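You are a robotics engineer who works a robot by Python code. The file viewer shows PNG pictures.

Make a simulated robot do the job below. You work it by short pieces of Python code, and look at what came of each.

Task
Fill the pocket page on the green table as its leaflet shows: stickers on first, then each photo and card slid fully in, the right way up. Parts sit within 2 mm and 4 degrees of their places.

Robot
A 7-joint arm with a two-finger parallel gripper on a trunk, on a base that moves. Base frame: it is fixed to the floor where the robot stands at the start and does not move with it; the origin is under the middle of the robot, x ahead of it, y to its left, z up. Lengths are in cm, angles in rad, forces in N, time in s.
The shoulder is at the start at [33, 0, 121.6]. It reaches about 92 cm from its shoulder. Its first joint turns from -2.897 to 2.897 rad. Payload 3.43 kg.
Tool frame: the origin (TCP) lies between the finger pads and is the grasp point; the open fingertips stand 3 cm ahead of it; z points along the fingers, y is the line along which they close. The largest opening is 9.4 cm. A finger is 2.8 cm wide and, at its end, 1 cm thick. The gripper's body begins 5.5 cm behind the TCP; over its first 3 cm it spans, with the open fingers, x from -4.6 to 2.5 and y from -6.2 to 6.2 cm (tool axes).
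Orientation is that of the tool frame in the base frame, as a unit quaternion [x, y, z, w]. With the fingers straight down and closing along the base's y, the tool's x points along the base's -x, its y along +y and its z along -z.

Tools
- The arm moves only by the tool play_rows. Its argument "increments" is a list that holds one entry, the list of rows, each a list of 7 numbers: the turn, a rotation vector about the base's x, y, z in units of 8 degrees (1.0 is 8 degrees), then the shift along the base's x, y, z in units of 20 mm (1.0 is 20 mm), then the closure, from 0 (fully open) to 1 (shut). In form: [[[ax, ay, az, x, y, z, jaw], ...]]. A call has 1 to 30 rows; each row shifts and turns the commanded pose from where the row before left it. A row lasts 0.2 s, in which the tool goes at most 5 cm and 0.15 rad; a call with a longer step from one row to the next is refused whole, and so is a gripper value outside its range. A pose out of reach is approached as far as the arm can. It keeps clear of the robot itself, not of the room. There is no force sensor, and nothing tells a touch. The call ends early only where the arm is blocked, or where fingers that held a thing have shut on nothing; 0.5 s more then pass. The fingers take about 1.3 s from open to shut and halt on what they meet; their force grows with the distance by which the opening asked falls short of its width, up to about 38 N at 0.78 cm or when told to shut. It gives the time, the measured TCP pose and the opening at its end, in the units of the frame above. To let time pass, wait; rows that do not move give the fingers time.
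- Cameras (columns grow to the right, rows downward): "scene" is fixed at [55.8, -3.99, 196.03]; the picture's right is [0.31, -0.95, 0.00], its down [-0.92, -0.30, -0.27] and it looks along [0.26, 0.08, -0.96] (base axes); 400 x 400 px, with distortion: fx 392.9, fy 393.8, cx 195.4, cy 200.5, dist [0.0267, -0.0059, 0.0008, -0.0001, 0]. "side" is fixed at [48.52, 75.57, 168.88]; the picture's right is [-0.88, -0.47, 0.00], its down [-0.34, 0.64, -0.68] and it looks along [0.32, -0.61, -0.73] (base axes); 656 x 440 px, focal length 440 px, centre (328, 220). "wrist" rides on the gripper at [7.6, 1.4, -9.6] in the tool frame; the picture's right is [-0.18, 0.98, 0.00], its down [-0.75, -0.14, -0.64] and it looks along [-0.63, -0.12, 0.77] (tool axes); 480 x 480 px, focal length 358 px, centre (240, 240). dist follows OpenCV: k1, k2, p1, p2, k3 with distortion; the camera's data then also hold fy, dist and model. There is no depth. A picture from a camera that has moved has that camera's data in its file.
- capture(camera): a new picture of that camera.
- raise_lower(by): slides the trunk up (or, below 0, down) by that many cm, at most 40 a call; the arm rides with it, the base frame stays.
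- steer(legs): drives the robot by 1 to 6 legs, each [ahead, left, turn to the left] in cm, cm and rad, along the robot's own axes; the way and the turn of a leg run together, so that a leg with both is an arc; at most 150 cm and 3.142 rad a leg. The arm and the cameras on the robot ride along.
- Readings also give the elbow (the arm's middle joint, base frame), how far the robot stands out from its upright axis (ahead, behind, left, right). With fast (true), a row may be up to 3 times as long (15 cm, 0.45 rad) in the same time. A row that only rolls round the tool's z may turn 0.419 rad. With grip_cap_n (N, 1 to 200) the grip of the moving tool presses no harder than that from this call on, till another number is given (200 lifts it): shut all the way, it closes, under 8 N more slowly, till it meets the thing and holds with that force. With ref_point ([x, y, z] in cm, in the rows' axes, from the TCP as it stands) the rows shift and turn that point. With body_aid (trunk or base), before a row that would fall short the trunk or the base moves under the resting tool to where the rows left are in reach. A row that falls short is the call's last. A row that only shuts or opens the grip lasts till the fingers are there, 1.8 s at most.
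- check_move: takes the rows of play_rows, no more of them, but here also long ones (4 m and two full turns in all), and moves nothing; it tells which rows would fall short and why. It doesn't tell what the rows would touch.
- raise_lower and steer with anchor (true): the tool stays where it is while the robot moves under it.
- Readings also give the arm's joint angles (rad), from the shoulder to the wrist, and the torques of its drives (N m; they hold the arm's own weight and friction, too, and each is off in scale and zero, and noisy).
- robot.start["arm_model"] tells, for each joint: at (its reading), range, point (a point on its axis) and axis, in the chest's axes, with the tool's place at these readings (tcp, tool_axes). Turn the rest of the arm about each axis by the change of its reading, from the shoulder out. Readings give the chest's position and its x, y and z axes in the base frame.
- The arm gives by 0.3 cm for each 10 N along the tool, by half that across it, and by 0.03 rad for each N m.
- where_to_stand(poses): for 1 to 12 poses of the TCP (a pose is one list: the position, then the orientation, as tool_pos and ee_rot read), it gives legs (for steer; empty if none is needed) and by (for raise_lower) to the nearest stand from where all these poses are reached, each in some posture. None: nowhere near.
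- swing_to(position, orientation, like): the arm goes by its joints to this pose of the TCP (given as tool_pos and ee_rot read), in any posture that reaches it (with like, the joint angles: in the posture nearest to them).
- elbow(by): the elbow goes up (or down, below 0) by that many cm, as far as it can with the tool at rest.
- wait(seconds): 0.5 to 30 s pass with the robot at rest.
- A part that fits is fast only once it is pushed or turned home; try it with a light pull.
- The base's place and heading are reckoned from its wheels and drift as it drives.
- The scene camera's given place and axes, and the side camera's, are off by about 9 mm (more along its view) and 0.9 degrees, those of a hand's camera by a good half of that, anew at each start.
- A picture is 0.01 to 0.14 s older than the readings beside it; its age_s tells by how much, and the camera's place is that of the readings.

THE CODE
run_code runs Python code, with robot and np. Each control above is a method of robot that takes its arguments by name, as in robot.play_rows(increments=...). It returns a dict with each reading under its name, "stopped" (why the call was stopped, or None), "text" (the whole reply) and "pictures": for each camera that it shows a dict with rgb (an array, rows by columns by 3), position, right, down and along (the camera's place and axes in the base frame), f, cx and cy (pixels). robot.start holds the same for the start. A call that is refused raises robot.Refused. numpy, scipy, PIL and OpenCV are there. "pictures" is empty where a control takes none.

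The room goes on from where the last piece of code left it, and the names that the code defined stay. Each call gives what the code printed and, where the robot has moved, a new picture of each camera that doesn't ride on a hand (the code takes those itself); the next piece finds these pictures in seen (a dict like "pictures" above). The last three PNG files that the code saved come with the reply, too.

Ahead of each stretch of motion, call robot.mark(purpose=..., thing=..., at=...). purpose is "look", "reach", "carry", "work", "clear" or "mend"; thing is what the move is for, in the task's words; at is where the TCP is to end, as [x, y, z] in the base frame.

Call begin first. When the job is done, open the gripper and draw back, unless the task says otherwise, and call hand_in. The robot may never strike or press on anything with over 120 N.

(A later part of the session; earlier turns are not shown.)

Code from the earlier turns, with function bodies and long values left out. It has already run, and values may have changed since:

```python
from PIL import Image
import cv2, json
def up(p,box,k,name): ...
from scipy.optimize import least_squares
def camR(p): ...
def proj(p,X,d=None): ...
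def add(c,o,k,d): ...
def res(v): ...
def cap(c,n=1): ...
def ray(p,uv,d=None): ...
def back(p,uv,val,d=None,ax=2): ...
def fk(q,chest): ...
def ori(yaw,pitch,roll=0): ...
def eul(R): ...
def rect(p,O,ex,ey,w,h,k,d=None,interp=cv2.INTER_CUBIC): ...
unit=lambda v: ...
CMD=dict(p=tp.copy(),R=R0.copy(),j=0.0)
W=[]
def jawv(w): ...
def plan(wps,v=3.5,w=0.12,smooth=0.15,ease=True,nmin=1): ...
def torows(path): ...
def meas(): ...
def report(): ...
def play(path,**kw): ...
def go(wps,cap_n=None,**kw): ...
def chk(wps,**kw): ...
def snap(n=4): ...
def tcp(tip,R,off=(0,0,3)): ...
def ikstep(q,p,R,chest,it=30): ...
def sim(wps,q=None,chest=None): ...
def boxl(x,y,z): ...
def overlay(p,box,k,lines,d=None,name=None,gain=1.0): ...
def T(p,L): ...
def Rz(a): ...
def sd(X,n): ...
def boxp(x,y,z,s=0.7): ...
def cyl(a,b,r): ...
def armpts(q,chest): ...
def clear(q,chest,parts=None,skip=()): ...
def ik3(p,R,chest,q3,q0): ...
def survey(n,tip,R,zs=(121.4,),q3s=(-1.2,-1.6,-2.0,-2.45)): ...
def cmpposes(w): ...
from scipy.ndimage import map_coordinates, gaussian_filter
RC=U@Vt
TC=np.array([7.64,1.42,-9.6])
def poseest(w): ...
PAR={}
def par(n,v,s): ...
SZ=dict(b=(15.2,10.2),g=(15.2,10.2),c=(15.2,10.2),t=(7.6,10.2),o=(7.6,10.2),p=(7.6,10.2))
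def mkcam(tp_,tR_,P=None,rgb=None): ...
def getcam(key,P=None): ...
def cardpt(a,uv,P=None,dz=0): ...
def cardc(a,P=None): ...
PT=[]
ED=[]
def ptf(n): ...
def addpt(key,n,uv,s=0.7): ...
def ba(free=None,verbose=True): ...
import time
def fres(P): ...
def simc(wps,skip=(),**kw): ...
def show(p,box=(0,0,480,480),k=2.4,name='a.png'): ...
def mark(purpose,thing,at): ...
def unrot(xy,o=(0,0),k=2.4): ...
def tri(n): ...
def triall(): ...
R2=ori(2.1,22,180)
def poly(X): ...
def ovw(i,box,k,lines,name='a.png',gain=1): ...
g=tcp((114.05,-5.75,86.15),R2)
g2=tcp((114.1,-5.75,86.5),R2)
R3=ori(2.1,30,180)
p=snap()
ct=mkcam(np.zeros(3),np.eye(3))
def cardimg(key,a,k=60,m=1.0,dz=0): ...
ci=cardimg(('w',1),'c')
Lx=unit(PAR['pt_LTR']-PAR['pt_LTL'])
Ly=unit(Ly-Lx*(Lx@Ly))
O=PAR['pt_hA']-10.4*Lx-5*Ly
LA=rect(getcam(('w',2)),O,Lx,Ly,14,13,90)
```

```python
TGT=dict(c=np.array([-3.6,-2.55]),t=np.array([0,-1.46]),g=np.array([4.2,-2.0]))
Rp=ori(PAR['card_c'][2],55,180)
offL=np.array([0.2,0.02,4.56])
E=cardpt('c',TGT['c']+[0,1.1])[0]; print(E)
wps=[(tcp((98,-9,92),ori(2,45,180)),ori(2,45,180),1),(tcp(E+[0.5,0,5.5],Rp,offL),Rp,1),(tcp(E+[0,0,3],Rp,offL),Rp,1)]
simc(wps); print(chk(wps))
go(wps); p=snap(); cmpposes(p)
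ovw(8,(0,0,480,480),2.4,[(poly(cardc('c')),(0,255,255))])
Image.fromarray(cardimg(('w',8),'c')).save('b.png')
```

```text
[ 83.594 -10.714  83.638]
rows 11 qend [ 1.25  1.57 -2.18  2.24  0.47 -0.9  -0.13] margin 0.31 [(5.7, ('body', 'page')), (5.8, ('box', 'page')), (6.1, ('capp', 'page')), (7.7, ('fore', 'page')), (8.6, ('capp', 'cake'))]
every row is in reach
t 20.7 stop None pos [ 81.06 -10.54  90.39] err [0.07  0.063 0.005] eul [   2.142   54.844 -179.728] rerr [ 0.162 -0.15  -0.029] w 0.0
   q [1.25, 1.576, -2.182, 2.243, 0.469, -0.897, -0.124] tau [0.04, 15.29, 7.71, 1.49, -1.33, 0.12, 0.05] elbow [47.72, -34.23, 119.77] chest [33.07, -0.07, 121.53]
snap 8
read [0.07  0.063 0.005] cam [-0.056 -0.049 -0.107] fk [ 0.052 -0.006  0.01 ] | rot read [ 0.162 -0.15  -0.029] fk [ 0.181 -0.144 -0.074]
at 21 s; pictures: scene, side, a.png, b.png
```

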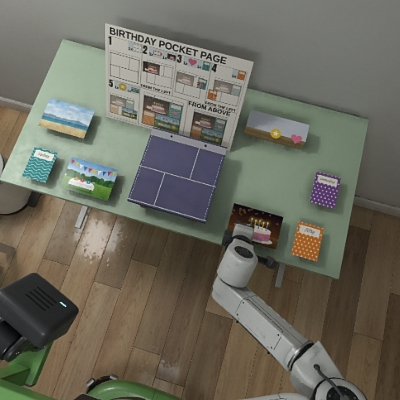

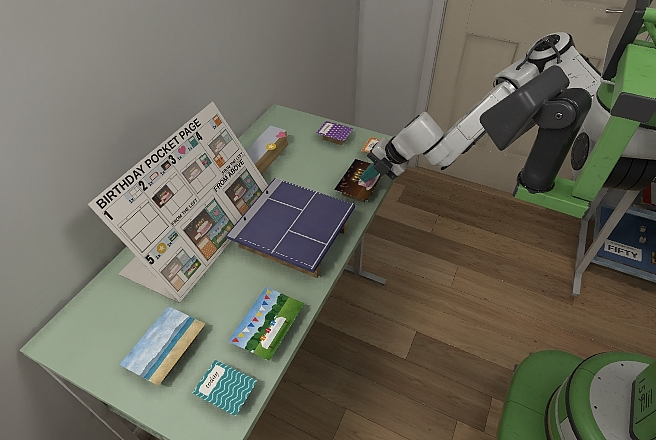

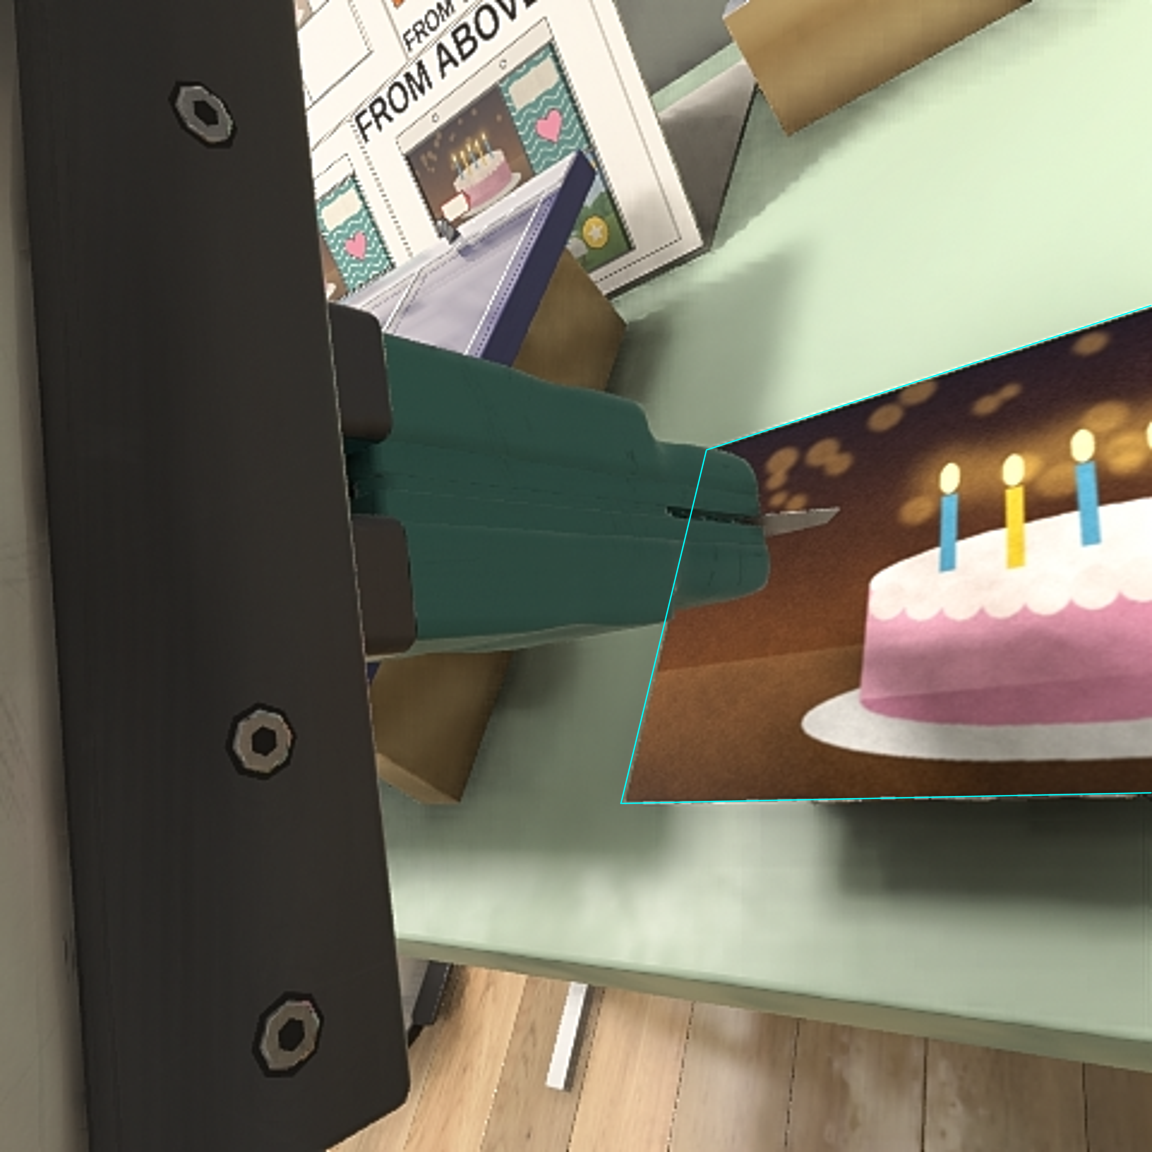

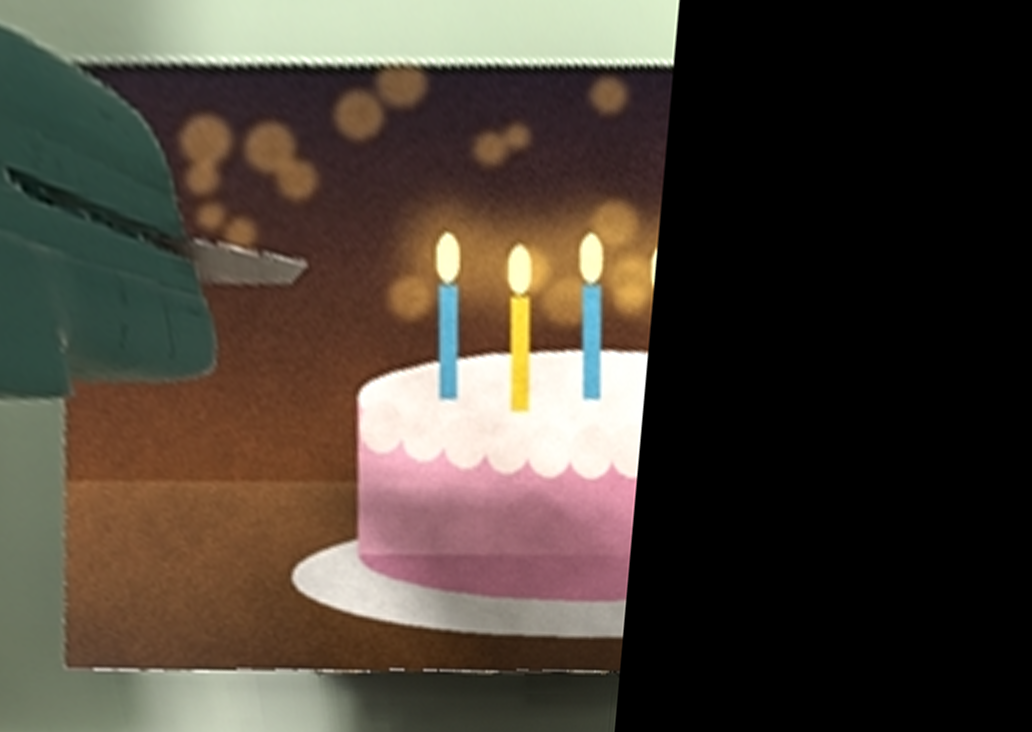

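```python
def handmask(i,extra=None):
    ct=mkcam(np.zeros(3),np.eye(3)); m=np.zeros((480,480),np.uint8); h=W[i]['w']/2
    for s in (1,-1):
        for b in [boxp((-1.5,1.5),(s*(h-.15),s*(h+1.2)),(-.2,3.1)),boxp((-1.5,1.5),(s*(h-.3),s*(h+1.65)),(-4.5,.3))]:
            cv2.fillConvexPoly(m,cv2.convexHull(proj(ct,b).astype(np.int32)),1)
    if extra is not None: cv2.fillConvexPoly(m,cv2.convexHull(proj(ct,extra).astype(np.int32)),1)
    cv2.fillConvexPoly(m,np.array([[0,352],[480,303],[480,480],[0,480]]),1)
    return m
def cardview(key,a,k=40,extra=None,m=1.0):
    w=SZ[a[0]][0]/2+m; h=5.1+m
    O_,A,B=cardpt(a,[(-w,h),(-w+1,h),(-w,h-1)]); c=getcam(key)
    im=rect(c,O_,A-O_,B-O_,2*w+1e-6,2*h+1e-6,k)
    c=dict(c); c['rgb']=(1-handmask(key[1],extra)) if key[0]=='w' else np.ones(c['rgb'].shape[:2],np.uint8)
    return im,rect(c,O_,A-O_,B-O_,2*w+1e-6,2*h+1e-6,k,interp=cv2.INTER_NEAREST),(w,h)
REF={}
keep=PAR['card_c'].copy(); PAR['card_c'][:2]=cardpt('c',[(3.8/60,1/60)])[0,:2]; REF['c']=cardview(('w',1),'c'); PAR['card_c']=keep
def match(key,a,extra=None,excl=None,hs=24,sr=12,step=40,thr=0.8,s=0.6,add=True):
    ref,rm,(w,h)=REF[a[0]]; im,m,_=cardview(key,a,40,extra); out=[]; c=getcam(key)
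    hp=lambda z:(gaussian_filter(z.astype(np.float32),(1.5,1.5,0))-gaussian_filter(z.astype(np.float32),(8,8,0)))
    A,B=hp(ref),hp(im)
    for y in range(hs+sr+4,ref.shape[0]-hs-sr,step):
        for x in range(hs+sr+4,ref.shape[1]-hs-sr,step):
            uv=np.array([x/40-w,h-y/40])
            if excl is not None and excl(uv): continue
            e=hs+4
            if rm[y-e:y+e,x-e:x+e].min()==0 or m[y-hs-sr:y+hs+sr,x-hs-sr:x+hs+sr].min()==0: continue
            t=A[y-hs:y+hs,x-hs:x+hs]; gy,gx=np.gradient(t,axis=(0,1)); ev=np.linalg.eigvalsh([[np.mean(gx*gx),np.mean(gx*gy)],[np.mean(gx*gy),np.mean(gy*gy)]])
            if ev[0]<0.8 or ev[0]<0.08*ev[1]: continue
            r=cv2.matchTemplate(B[y-hs-sr:y+hs+sr,x-hs-sr:x+hs+sr],t,cv2.TM_CCOEFF_NORMED); j,i=np.unravel_index(r.argmax(),r.shape)
            if r.max()<thr or i in(0,2*sr) or j in(0,2*sr): continue
            sub=lambda a_,b_,c_:(a_-c_)/(2*(a_-2*b_+c_))
            d=np.array([i-sr+sub(*r[j,i-1:i+2]),-(j-sr+sub(*r[j-1:j+2,i]))])/40
            out.append(np.r_[uv,d,r.max()])
            if add: PT.append((key,(lambda P,uv=uv:cardpt(a,uv,P)[0]),proj(c,cardpt(a,uv+d))[0],s,'tex_'+a))
    out=np.array(out); print(key,a,len(out),'shift',np.median(out[:,2:4],0) if len(out) else None,'sd',out[:,2:4].std(0) if len(out) else None); return out
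held=boxp((-2.3,2.7),(-.1,.1),(2,4.8))
match(('w',1),'c'); match(('w',8),'c',held)
for n,xy in dict(ATR=(546,20),Ah2=(503,64),Ah1=(435,118),lbot=(789,135),lBL=(724,16),sA=(595,233),cBL=(624,802)).items(): addpt(('w',8),n,unrot(xy),0.7)
t0=time.time(); ba(); print(time.time()-t0)
print(PAR['card_c'],PAR['cz'],PAR['w8'],TC+RC@PAR['he'][:3],PAR['he'][3:]*57.3,PAR['fing'])
def tocard(a,X):
    x,y,t=PAR['card_'+a]; d=(np.atleast_2d(X)-[x,y,PAR['cz'][0]])@Rz(t); return np.c_[-d[:,1],d[:,0],d[:,2]]
c=getcam(('w',8)); print('edge',tocard('c',c['tp']+c['tR']@offL),eul(c['tR']),c['tp']-CMD['p'])
c0=getcam(('w',0)); print('block c',tocard('c',back(c0,(200+943/4,150+180/4),80.1)),'block o',tocard('o',back(c0,[(200+300/4,150+287/4),(200+402/4,150+272/4)],80.1)))
print('block p',tocard('p',back(getcam(('w',1)),[(401/2,495/2),(498/2,506/2)],80.1)))
print('table edge',back(c,[unrot((420,940)),unrot((1140,1042))],80.1))
```

```text
('w', 1) c 68 shift [0.063 0.017] sd [0.002 0.002]
('w', 8) c 29 shift [ 0.099 -0.036] sd [0.01  0.014]
cost 37.01840512514658 n 686
  out ('side', 0) cBL [ 2.098 -1.41 ]
14.24988603591919
[ 85.204 -14.327   1.951] [83.591] [-0.002  0.006  0.021 -0.     0.     0.   ] [ 7.586  2.053 -9.323] [ 0.078 -0.031 -0.278] [1.377 0.102 2.984]
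edge [[-3.696 -1.468  3.045]] [   2.141   54.885 -179.738] [ 0.01   0.022 -0.007]
block c [[-5.585 -3.453 -3.491]] block o [[ 1.974 -3.561 -3.491]
 [-1.936 -3.431 -3.491]]
block p [[-1.799 -3.407 -3.491]
 [-1.874  3.606 -3.491]]
table edge [[ 77.194   2.243  80.1  ]
 [ 77.698 -15.167  80.1  ]]
at 21 s; pictures: none, as the robot has not moved
```

```python
def locate(i,a,extra=None,excl=None,free_card=False):
    n=len(PT); o=match(('w',i),a,extra,excl)
    if 'w%d'%i not in PAR: par('w%d'%i,np.zeros(6),[.05]*3+[.001]*3)
    allp=PT[:]; alle=ED[:]; PT[:]=PT[n:]; ED[:]=[]
    try: ba(free=['w%d'%i]+(['card_'+a] if free_card else []),verbose=False)
    finally: PT[:]=allp[:n]; ED[:]=alle
    print('dw',PAR['w%d'%i],'card',PAR['card_'+a]); return getcam(('w',i))
Rp=ori(1.9,55,179.9)
E=cardpt('c',TGT['c']+[0,1.1])[0]
go([(tcp(E+[0,-.03,0.12],Rp,offL),Rp,1)],v=0.8); p=snap(); cmpposes(p)
c=locate(9,'c',held); print('edge',tocard('c',c['tp']+(c['tR']@np.array([offL,offL+[-2.3,0,0],offL+[1.6,0,0]]).T).T),eul(c['tR']))
LAB=np.array([(-2.3,1.1),(1.6,1.1),(2.3,0),(1.6,-1.1),(-2.3,-1.1)])
ovw(9,(230,170,390,300),7,[(poly(cardpt('c',TGT['c']+LAB)),(0,255,255))],gain=1.3)
```

```text
t 22.6 stop None pos [ 81.08 -10.75  87.35] err [ 0.052 -0.056 -0.108] eul [   2.142   54.844 -179.728] rerr [ 0.219 -0.148 -0.062] w 0.0
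   q [1.246, 1.508, -2.22, 2.187, 0.408, -0.887, -0.133] tau [-0.66, 15.44, 8.81, 1.91, -1.32, -0.08, 0.16] elbow [47.91, -33.97, 116.97] chest [33.07, -0.07, 121.53]
snap 9
read [ 0.052 -0.056 -0.108] cam [-0.075 -0.107 -0.2  ] fk [ 0.166 -0.058  0.014] | rot read [ 0.219 -0.148 -0.062] fk [ 0.137 -0.193 -0.072]
('w', 9) c 29 shift [ 0.046 -0.029] sd [0.005 0.005]
dw [ 0.017  0.044  0.009 -0.     0.    -0.   ] card [ 85.204 -14.327   1.951]
edge [[-3.559 -1.382  0.042]
 [-5.859 -1.381  0.047]
 [-1.959 -1.383  0.039]] [   2.086   54.825 -179.785]
at 23 s; pictures: scene, side, a.png
```

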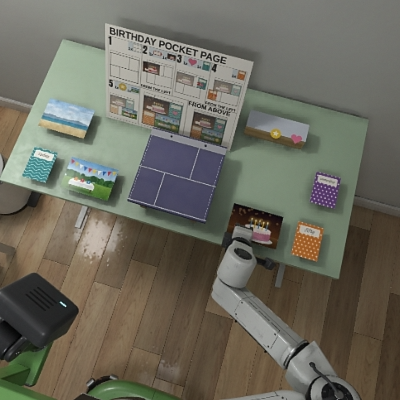

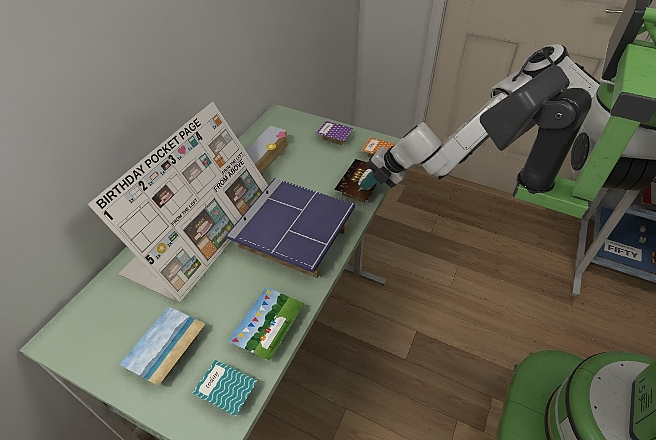

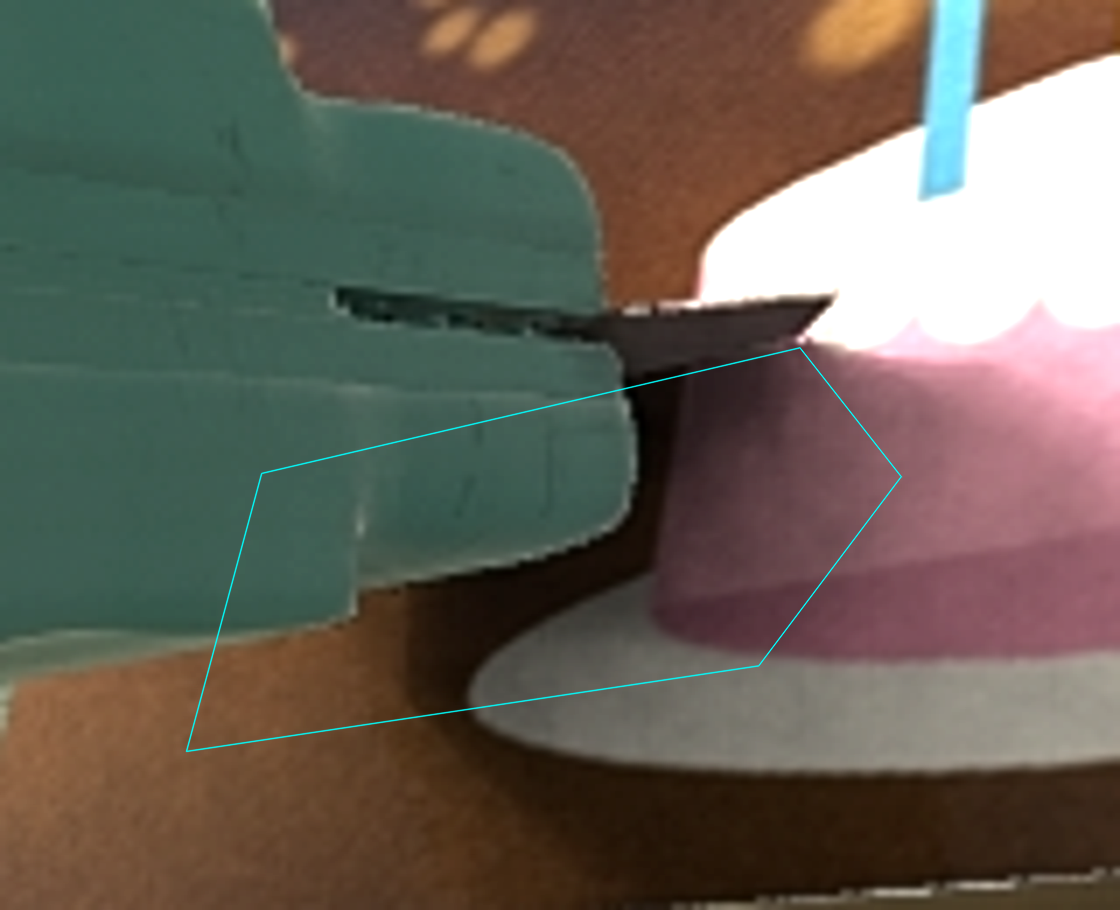

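```python
p1=CMD['p']+[-0.07,0.03,-0.05]
play([(p1,Rp,1),(p1,Rp,1),(p1,Rp,jawv(0.6))]); p=snap(); cmpposes(p)
held2=boxp((-2.5,2.9),(-.1,1.6),(2,4.9))
c=locate(10,'c',held2); print('edge',tocard('c',c['tp']+c['tR']@offL),eul(c['tR']))
ovw(10,(230,170,390,300),7,[(poly(cardpt('c',TGT['c']+LAB)),(0,255,255))],gain=1.3)
```

```text
t 24.0 stop None pos [ 81.07 -10.59  87.32] err [ 0.112  0.074 -0.088] eul [   2.142   54.844 -179.728] rerr [ 0.219 -0.148 -0.062] w 0.58
   q [1.246, 1.506, -2.222, 2.19, 0.407, -0.89, -0.131] tau [0.06, 16.1, 8.32, 1.99, -1.21, 0.03, 0.1] elbow [47.91, -33.97, 116.97] chest [33.07, -0.07, 121.53]
snap 10
read [ 0.112  0.074 -0.088] cam [ 0.015 -0.037 -0.11 ] fk [ 0.088  0.034 -0.036] | rot read [ 0.219 -0.148 -0.062] fk [ 0.212 -0.047 -0.094]
('w', 10) c 29 shift [ 0.028 -0.086] sd [0.009 0.014]
dw [ 0.014  0.011  0.051 -0.    -0.    -0.   ] card [ 85.204 -14.327   1.951]
edge [[-3.657 -1.435  0.05 ]] [   2.108   54.883 -179.745]
at 24 s; pictures: scene, side, a.png
```

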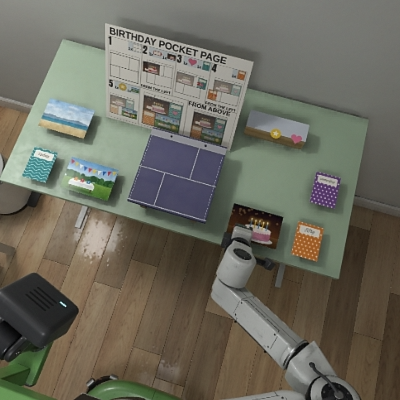

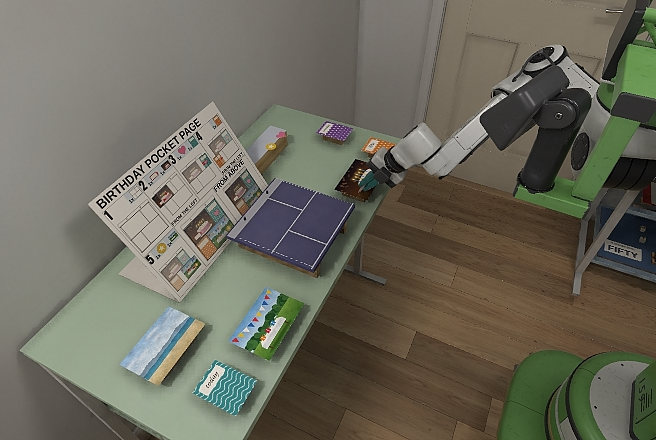

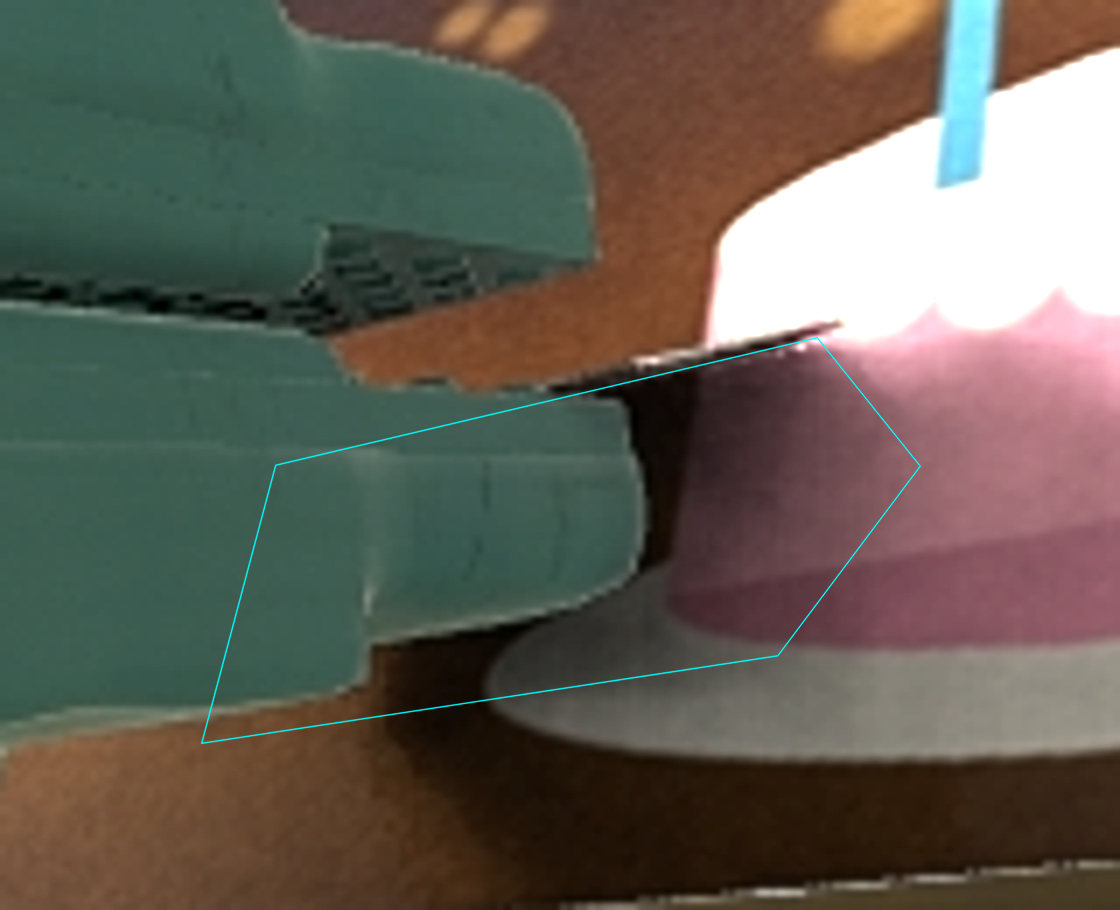

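```python
p2=p1+[-0.6,-0.02,-0.35]
go([(p2,Rp,jawv(0.6))],v=0.2); p=snap(); cmpposes(p)
c=locate(11,'c',held2,excl=lambda uv:np.all(np.abs(uv-TGT['c'])<[2.9,1.7])); print('lowtip',tocard('c',c['tp']+c['tR']@[0,.3,3]),eul(c['tR']))
ovw(11,(230,150,400,290),7,[(poly(cardpt('c',TGT['c']+LAB)),(0,255,255))],gain=1.3)
```

```text
t 25.4 stop None pos [ 80.46 -10.67  86.95] err [ 0.102  0.014 -0.108] eul [   2.142   54.844 -179.728] rerr [ 0.219 -0.148 -0.062] w 0.58
   q [1.26, 1.497, -2.231, 2.199, 0.387, -0.894, -0.129] tau [-0.13, 15.31, 8.25, 2.07, -1.33, -0.01, 0.09] elbow [47.22, -34.24, 116.79] chest [33.07, -0.07, 121.53]
snap 11
read [ 0.102  0.014 -0.108] cam [-0.025  0.073 -0.07 ] fk [ 0.154 -0.027  0.06 ] | rot read [ 0.219 -0.148 -0.062] fk [ 0.248 -0.202 -0.158]
('w', 11) c 32 shift [ 0.003 -0.068] sd [0.01  0.009]
dw [ 0.017 -0.011  0.037 -0.    -0.    -0.   ] card [ 85.204 -14.327   1.951]
lowtip [[-3.829 -3.148  0.843]] [   2.099   54.821 -179.744]
at 25 s; pictures: scene, side, a.png
```

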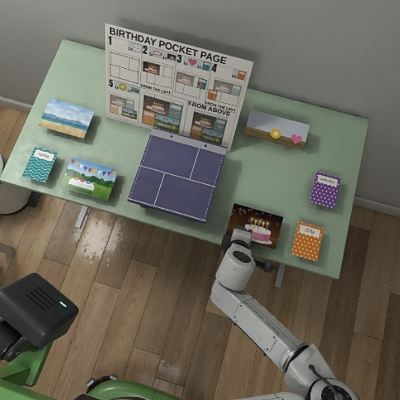

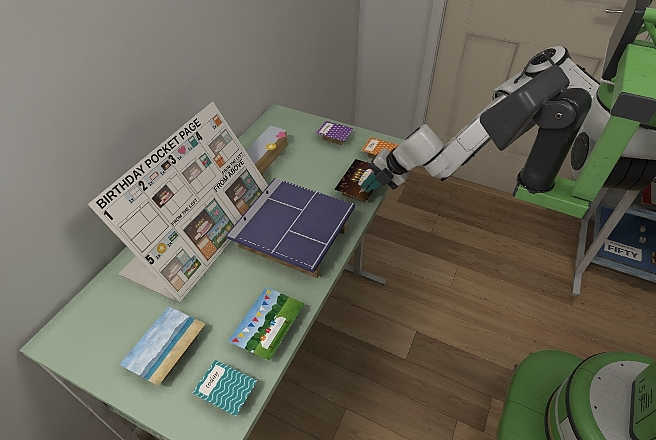

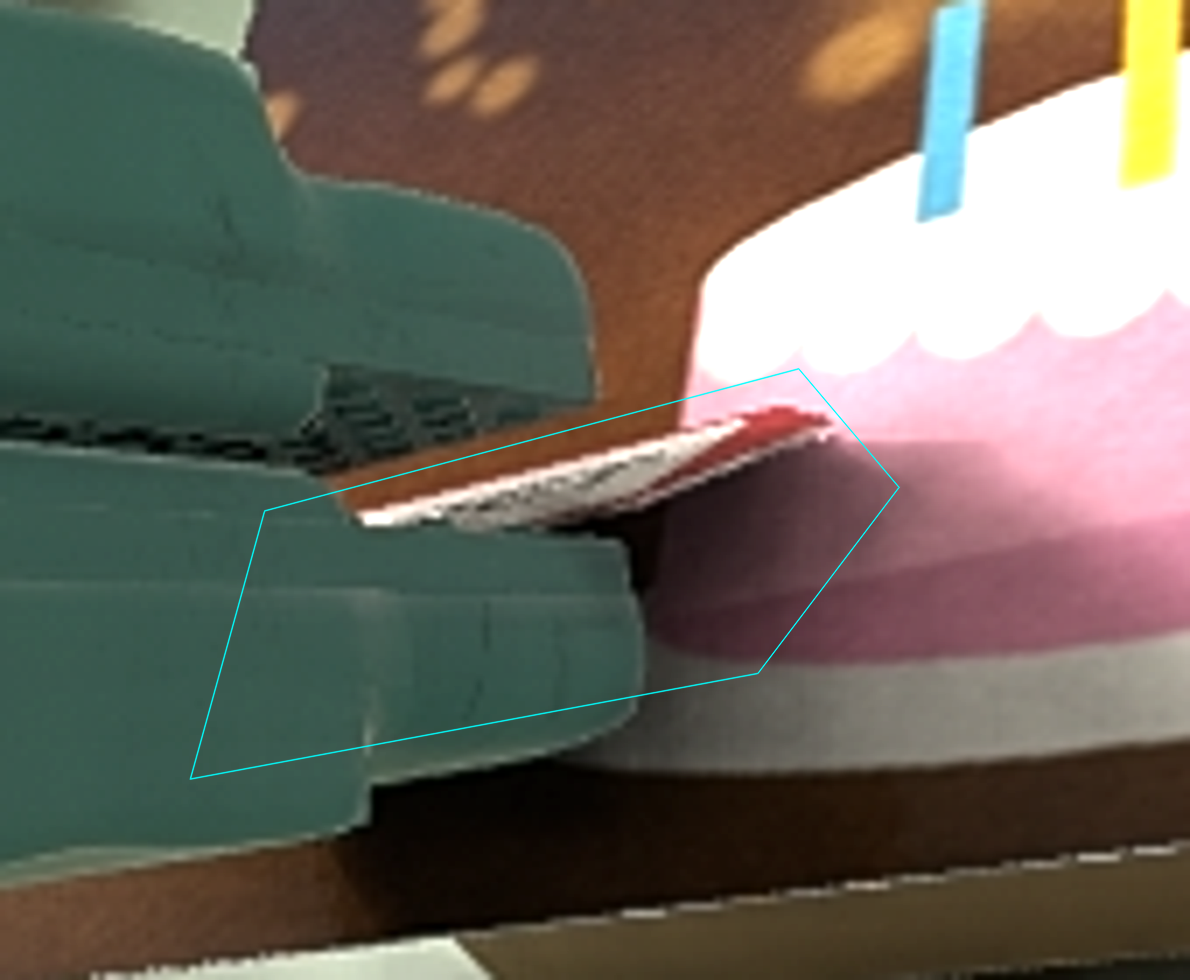

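```python
def stpts(a,shape,x,top):
    u,v,yaw,al=x; s=top-shape[:,1]
    q=np.c_[shape[:,0],-s*np.cos(np.radians(al))]@Rz(yaw)[:2,:2].T+[u,v]
    X=cardpt(a,q); X[:,2]+=s*np.sin(np.radians(al))+0.03; return X
c=getcam(('w',11))
ob=np.array([unrot(xy,(230,150),7) for xy in [(790,404),(841,425),(632,500)]])
e=np.array(unrot((362,503),(230,150),7))
def f(x):
    u=proj(c,stpts('c',LAB,x,1.1)); d=unit(u[1]-u[0]); return np.r_[(u[1:4]-ob).ravel(),(e-u[0])@[-d[1],d[0]]]
s=least_squares(f,[-3.6,-1.7,0,35]); print(s.x,s.fun)
X=stpts('c',LAB,s.x,1.1); print((X-c['tp'])@c['tR'])
ovw(11,(260,190,370,260),11,[(poly(X),(0,255,255))],gain=1.5)
up(W[11]['side'],(335,150,395,210),16,'b.png')
```

```text
[-3.589 -1.7   -1.859 37.481] [ 0.007 -0.409 -0.322  0.381  0.214  0.014 -0.122]
[[-2.058 -0.471  4.545]
 [ 1.84  -0.377  4.467]
 [ 2.511 -0.033  3.403]
 [ 1.782  0.278  2.367]
 [-2.116  0.184  2.446]]
at 25 s; pictures: a.png, b.png
```

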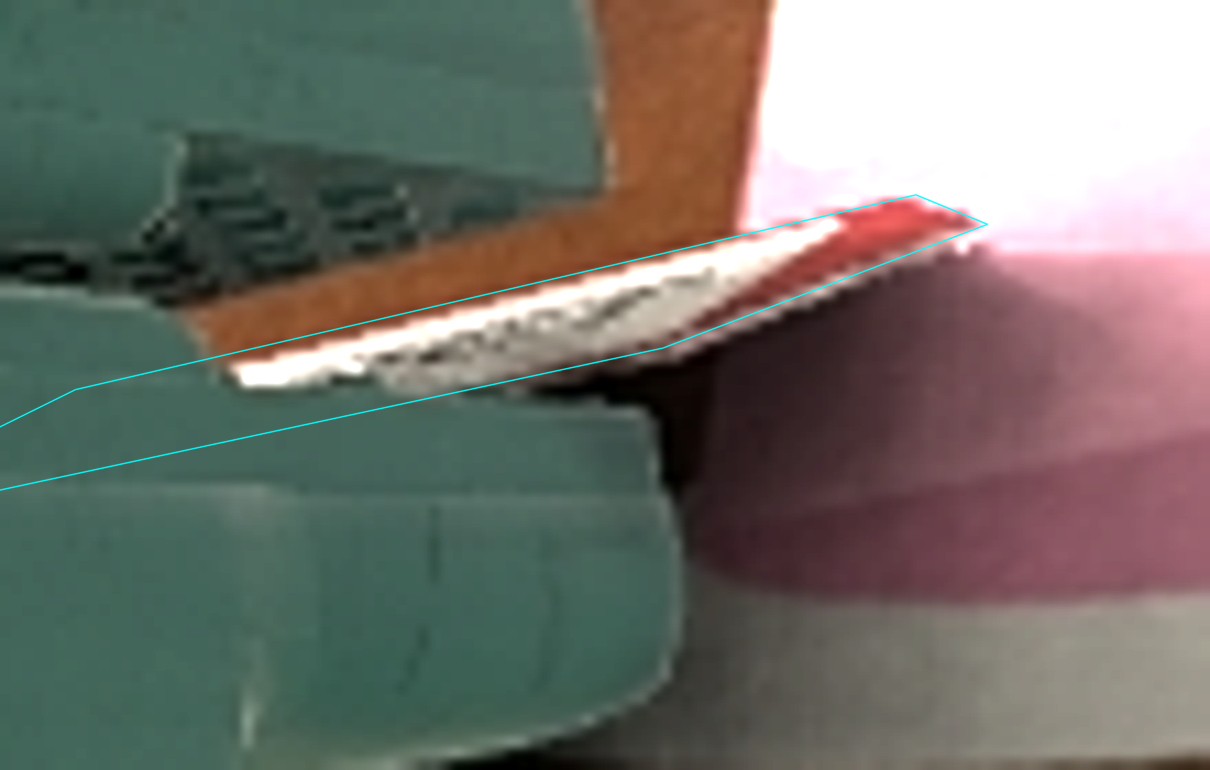

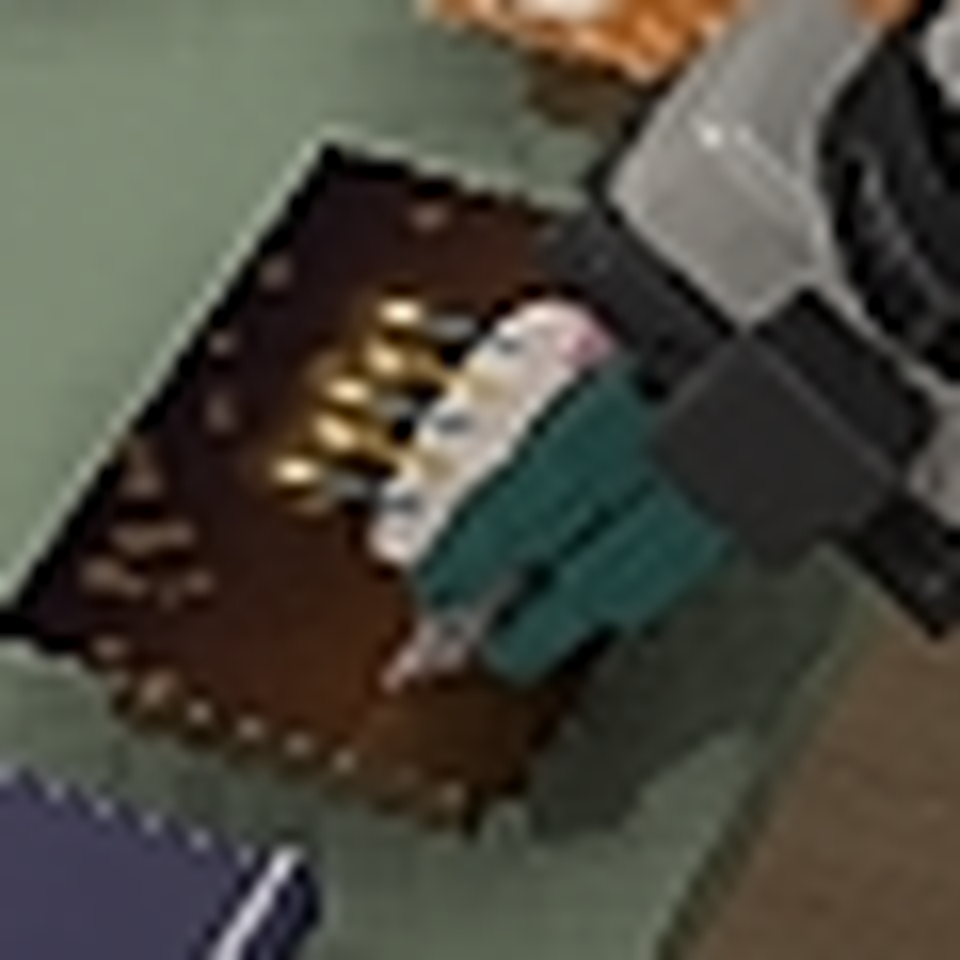

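```python
C0=CMD['p']+CMD['R']@[0,0.3,2.39]; print(tocard('c',C0),tocard('c',c['tp']+c['tR']@[0,.3,2.39]))
C1=C0+[-0.08,0,-0.31]
path=[]
for s in np.linspace(0,1,7)[1:]:
    R=ori(1.9,55+17*s,179.9); w=0.6 if s<0.4 else 1.0
    path.append((tcp(C0+(C1-C0)*s,R,(0,w/2,2.39)),R,jawv(w)))
play(path); p=snap(); cmpposes(p)
exl=lambda uv:np.all(np.abs(uv-TGT['c'])<[2.9,1.9])
c=locate(12,'c',held2,excl=exl); print('lowtip',tocard('c',c['tp']+c['tR']@[0,.5,3]),eul(c['tR']))
ovw(12,(230,150,400,290),7,[(poly(cardpt('c',TGT['c']+LAB)),(0,255,255))],gain=1.3)
```

```text
[[-3.804 -3.594  1.337]] [[-3.828 -3.5    1.342]]
t 27.3 stop None pos [ 81.22 -10.64  86.95] err [ 0.081  0.015 -0.096] eul [   2.228   71.859 -179.659] rerr [ 0.142 -0.136 -0.092] w 0.99
   q [1.061, 1.721, -2.224, 2.128, 0.953, -0.817, -0.267] tau [-0.25, 17.07, 7.74, -0.34, -1.14, -0.07, 0.13] elbow [53.76, -30.87, 124.88] chest [33.03, -0.03, 121.44]
snap 12
read [ 0.081  0.015 -0.096] cam [ 0.015 -0.129 -0.148] fk [0.13  0.052 0.236] | rot read [ 0.142 -0.136 -0.092] fk [ 0.164 -0.114 -0.003]
('w', 12) c 33 shift [ 0.026 -0.053] sd [0.007 0.007]
dw [ 0.022  0.015  0.032 -0.    -0.    -0.   ] card [ 85.204 -14.327   1.951]
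lowtip [[-3.816 -3.392  0.478]] [   2.174   71.877 -179.736]
at 27 s; pictures: scene, side, a.png
```

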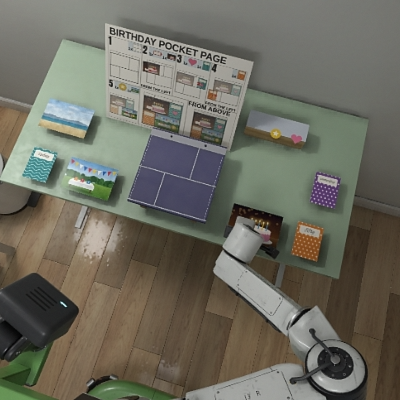

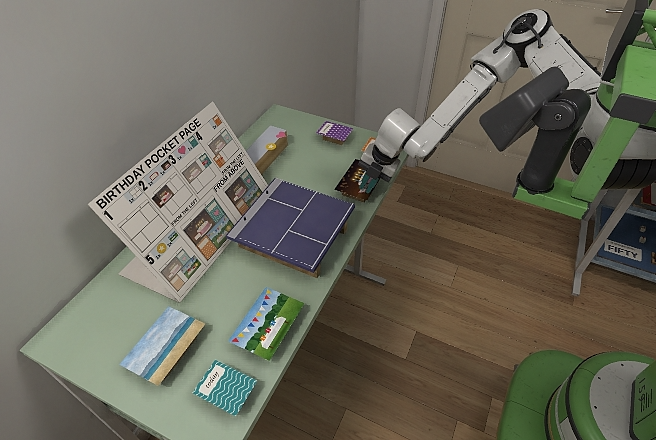

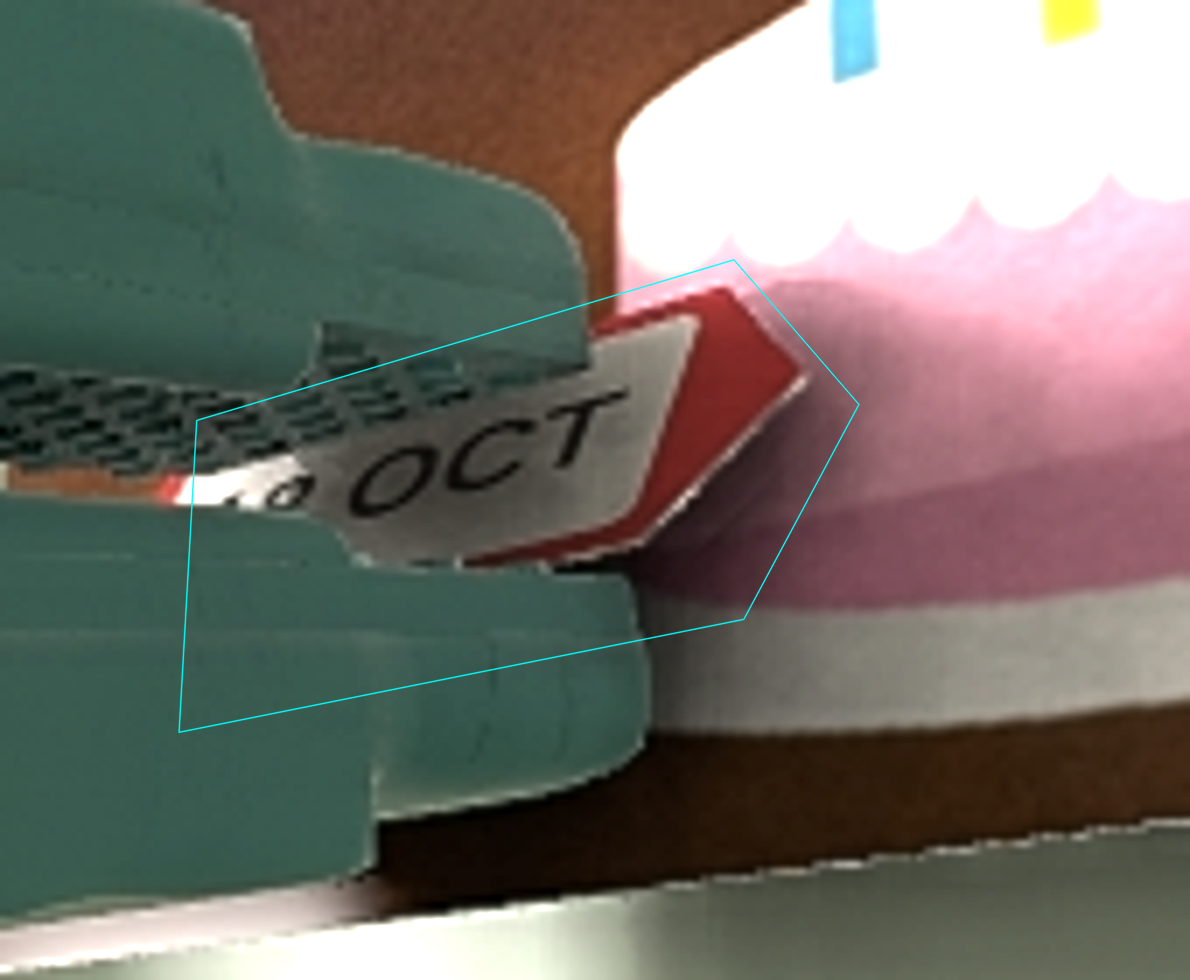

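```python
def fitlab(i,d,o,k,flat=False):
    c=getcam(('w',i)); idx=list(d); ob=np.array([unrot(d[j],o,k) for j in idx])
    s=least_squares(lambda x:np.r_[(proj(c,stpts('c',LAB,x,1.1))[idx]-ob).ravel(),x[3]*10*flat],[-3.6,-1.7,0,25]); X=stpts('c',LAB,s.x,1.1)
    print('label',s.x,s.fun,'near edge in tool',((X-c['tp'])@c['tR'])[3]); return s.x
x=fitlab(12,{1:(729,286),2:(806,372),3:(645,540)},(230,150),7)
d=-1.45-x[1]+0.03; print(d)
R=CMD['R']; p3=CMD['p']+[d,0.0,-0.05]
play([(CMD['p']+[d/2,0,-.025],R,CMD['j']),(p3,R,CMD['j'])]); p=snap()
c=locate(13,'c',held2,excl=exl); print('lowtip',tocard('c',c['tp']+c['tR']@[0,.5,3]),eul(c['tR']))
ovw(13,(230,150,400,290),7,[(poly(cardpt('c',TGT['c']+LAB)),(0,255,255))],gain=1.3)
```

```text
label [-3.633 -1.635  0.536 27.957] [-0.054  0.311  0.12  -0.465 -0.076  0.189  0.   ] near edge in tool [1.8  0.48 2.39]
0.21474936847065693
t 28.0 stop None pos [ 81.33 -10.55  86.9 ] err [-0.024  0.105 -0.096] eul [   2.228   71.859 -179.659] rerr [ 0.142 -0.136 -0.092] w 0.99
   q [1.058, 1.717, -2.224, 2.121, 0.955, -0.817, -0.269] tau [-0.36, 17.53, 8.05, -0.54, -0.99, 0.08, 0.1] elbow [53.79, -30.65, 124.64] chest [33.03, -0.04, 121.44]
snap 13
('w', 13) c 32 shift [-0.05  -0.025] sd [0.007 0.006]
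dw [ 0.042 -0.042 -0.013 -0.     0.    -0.   ] card [ 85.204 -14.327   1.951]
lowtip [[-3.833 -3.223  0.397]] [   2.187   71.883 -179.704]
at 28 s; pictures: scene, side, a.png
```

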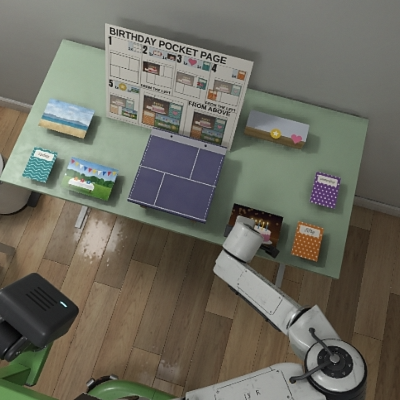

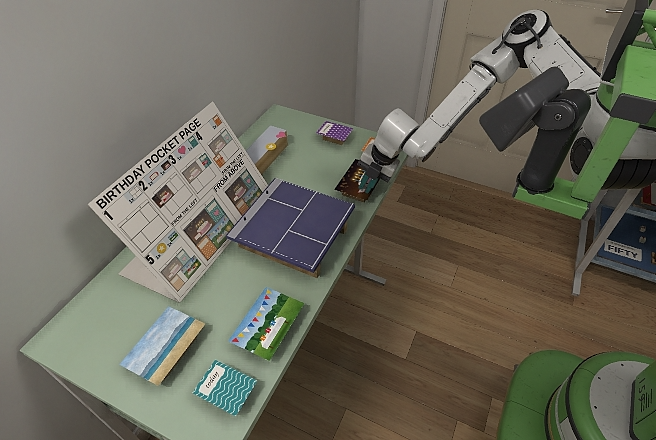

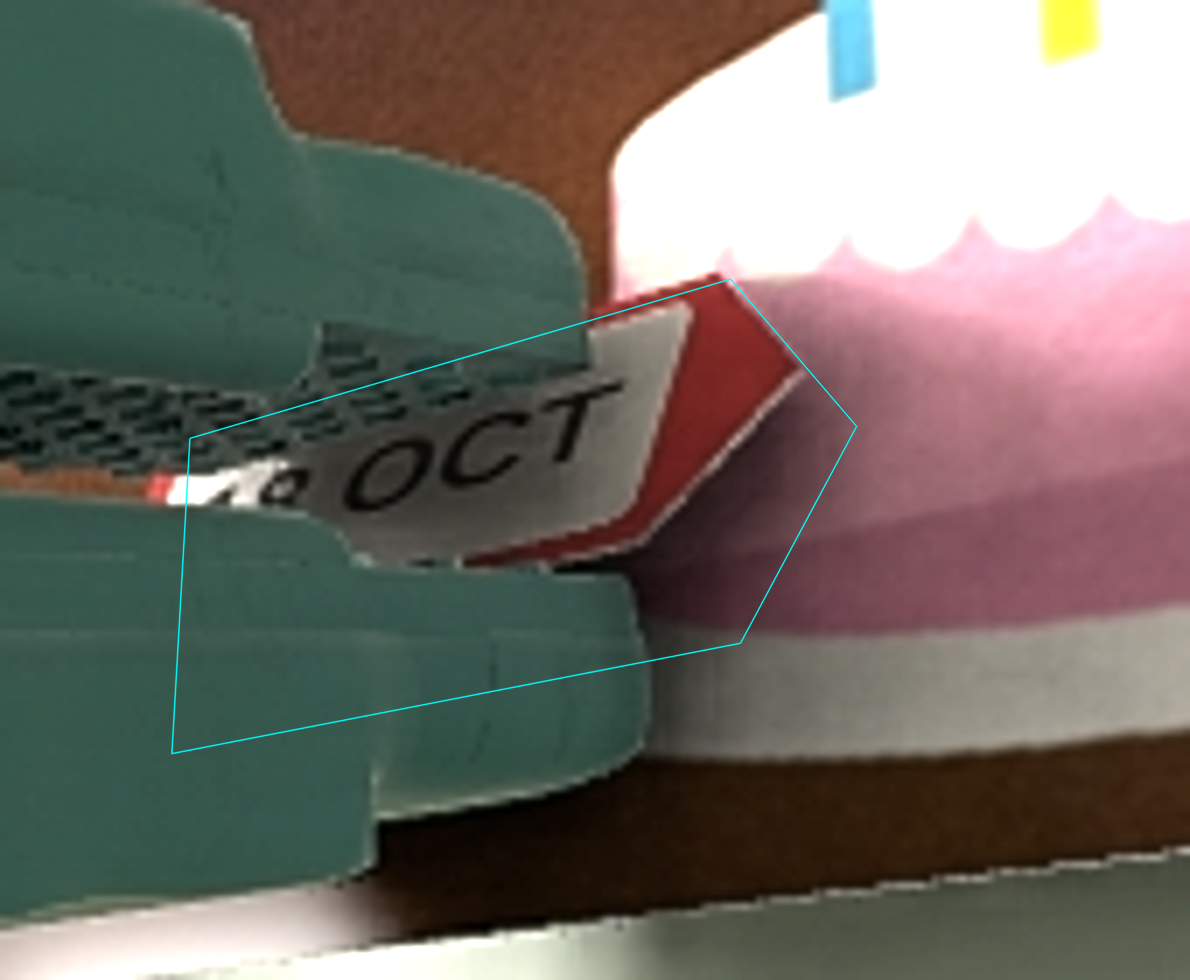

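```python
x=fitlab(13,{1:(719,273),2:(801,368),3:(645,538)},(230,150),7)
p4=CMD['p']+[-0.35,-0.04,0.02]
go([(p4,R,CMD['j'])],v=0.18); p=snap()
c=locate(14,'c',held2,excl=exl); print('lowtip',tocard('c',c['tp']+c['tR']@[0,.5,3]),eul(c['tR']))
ovw(14,(230,150,400,290),7,[(poly(cardpt('c',TGT['c']+LAB)),(0,255,255))],gain=1.3)
```

```text
label [-3.662 -1.427  0.694 25.496] [ 0.058  0.167 -0.286 -0.431  0.214  0.301  0.   ] near edge in tool [1.794 0.479 2.394]
t 29.0 stop None pos [ 81.04 -10.74  86.88] err [ 0.036 -0.045 -0.136] eul [   2.228   71.859 -179.659] rerr [ 0.142 -0.136 -0.092] w 0.99
   q [1.068, 1.717, -2.227, 2.131, 0.944, -0.819, -0.265] tau [-0.21, 17.15, 7.87, -0.34, -1.07, 0.0, 0.16] elbow [53.28, -31.08, 124.53] chest [33.02, -0.04, 121.44]
snap 14
('w', 14) c 34 shift [0.009 0.009] sd [0.013 0.018]
dw [ 0.033  0.026 -0.042 -0.     0.001 -0.   ] card [ 85.204 -14.327   1.951]
lowtip [[-3.71  -3.596  0.312]] [   2.065   71.885 -179.844]
at 29 s; pictures: scene, side, a.png
```

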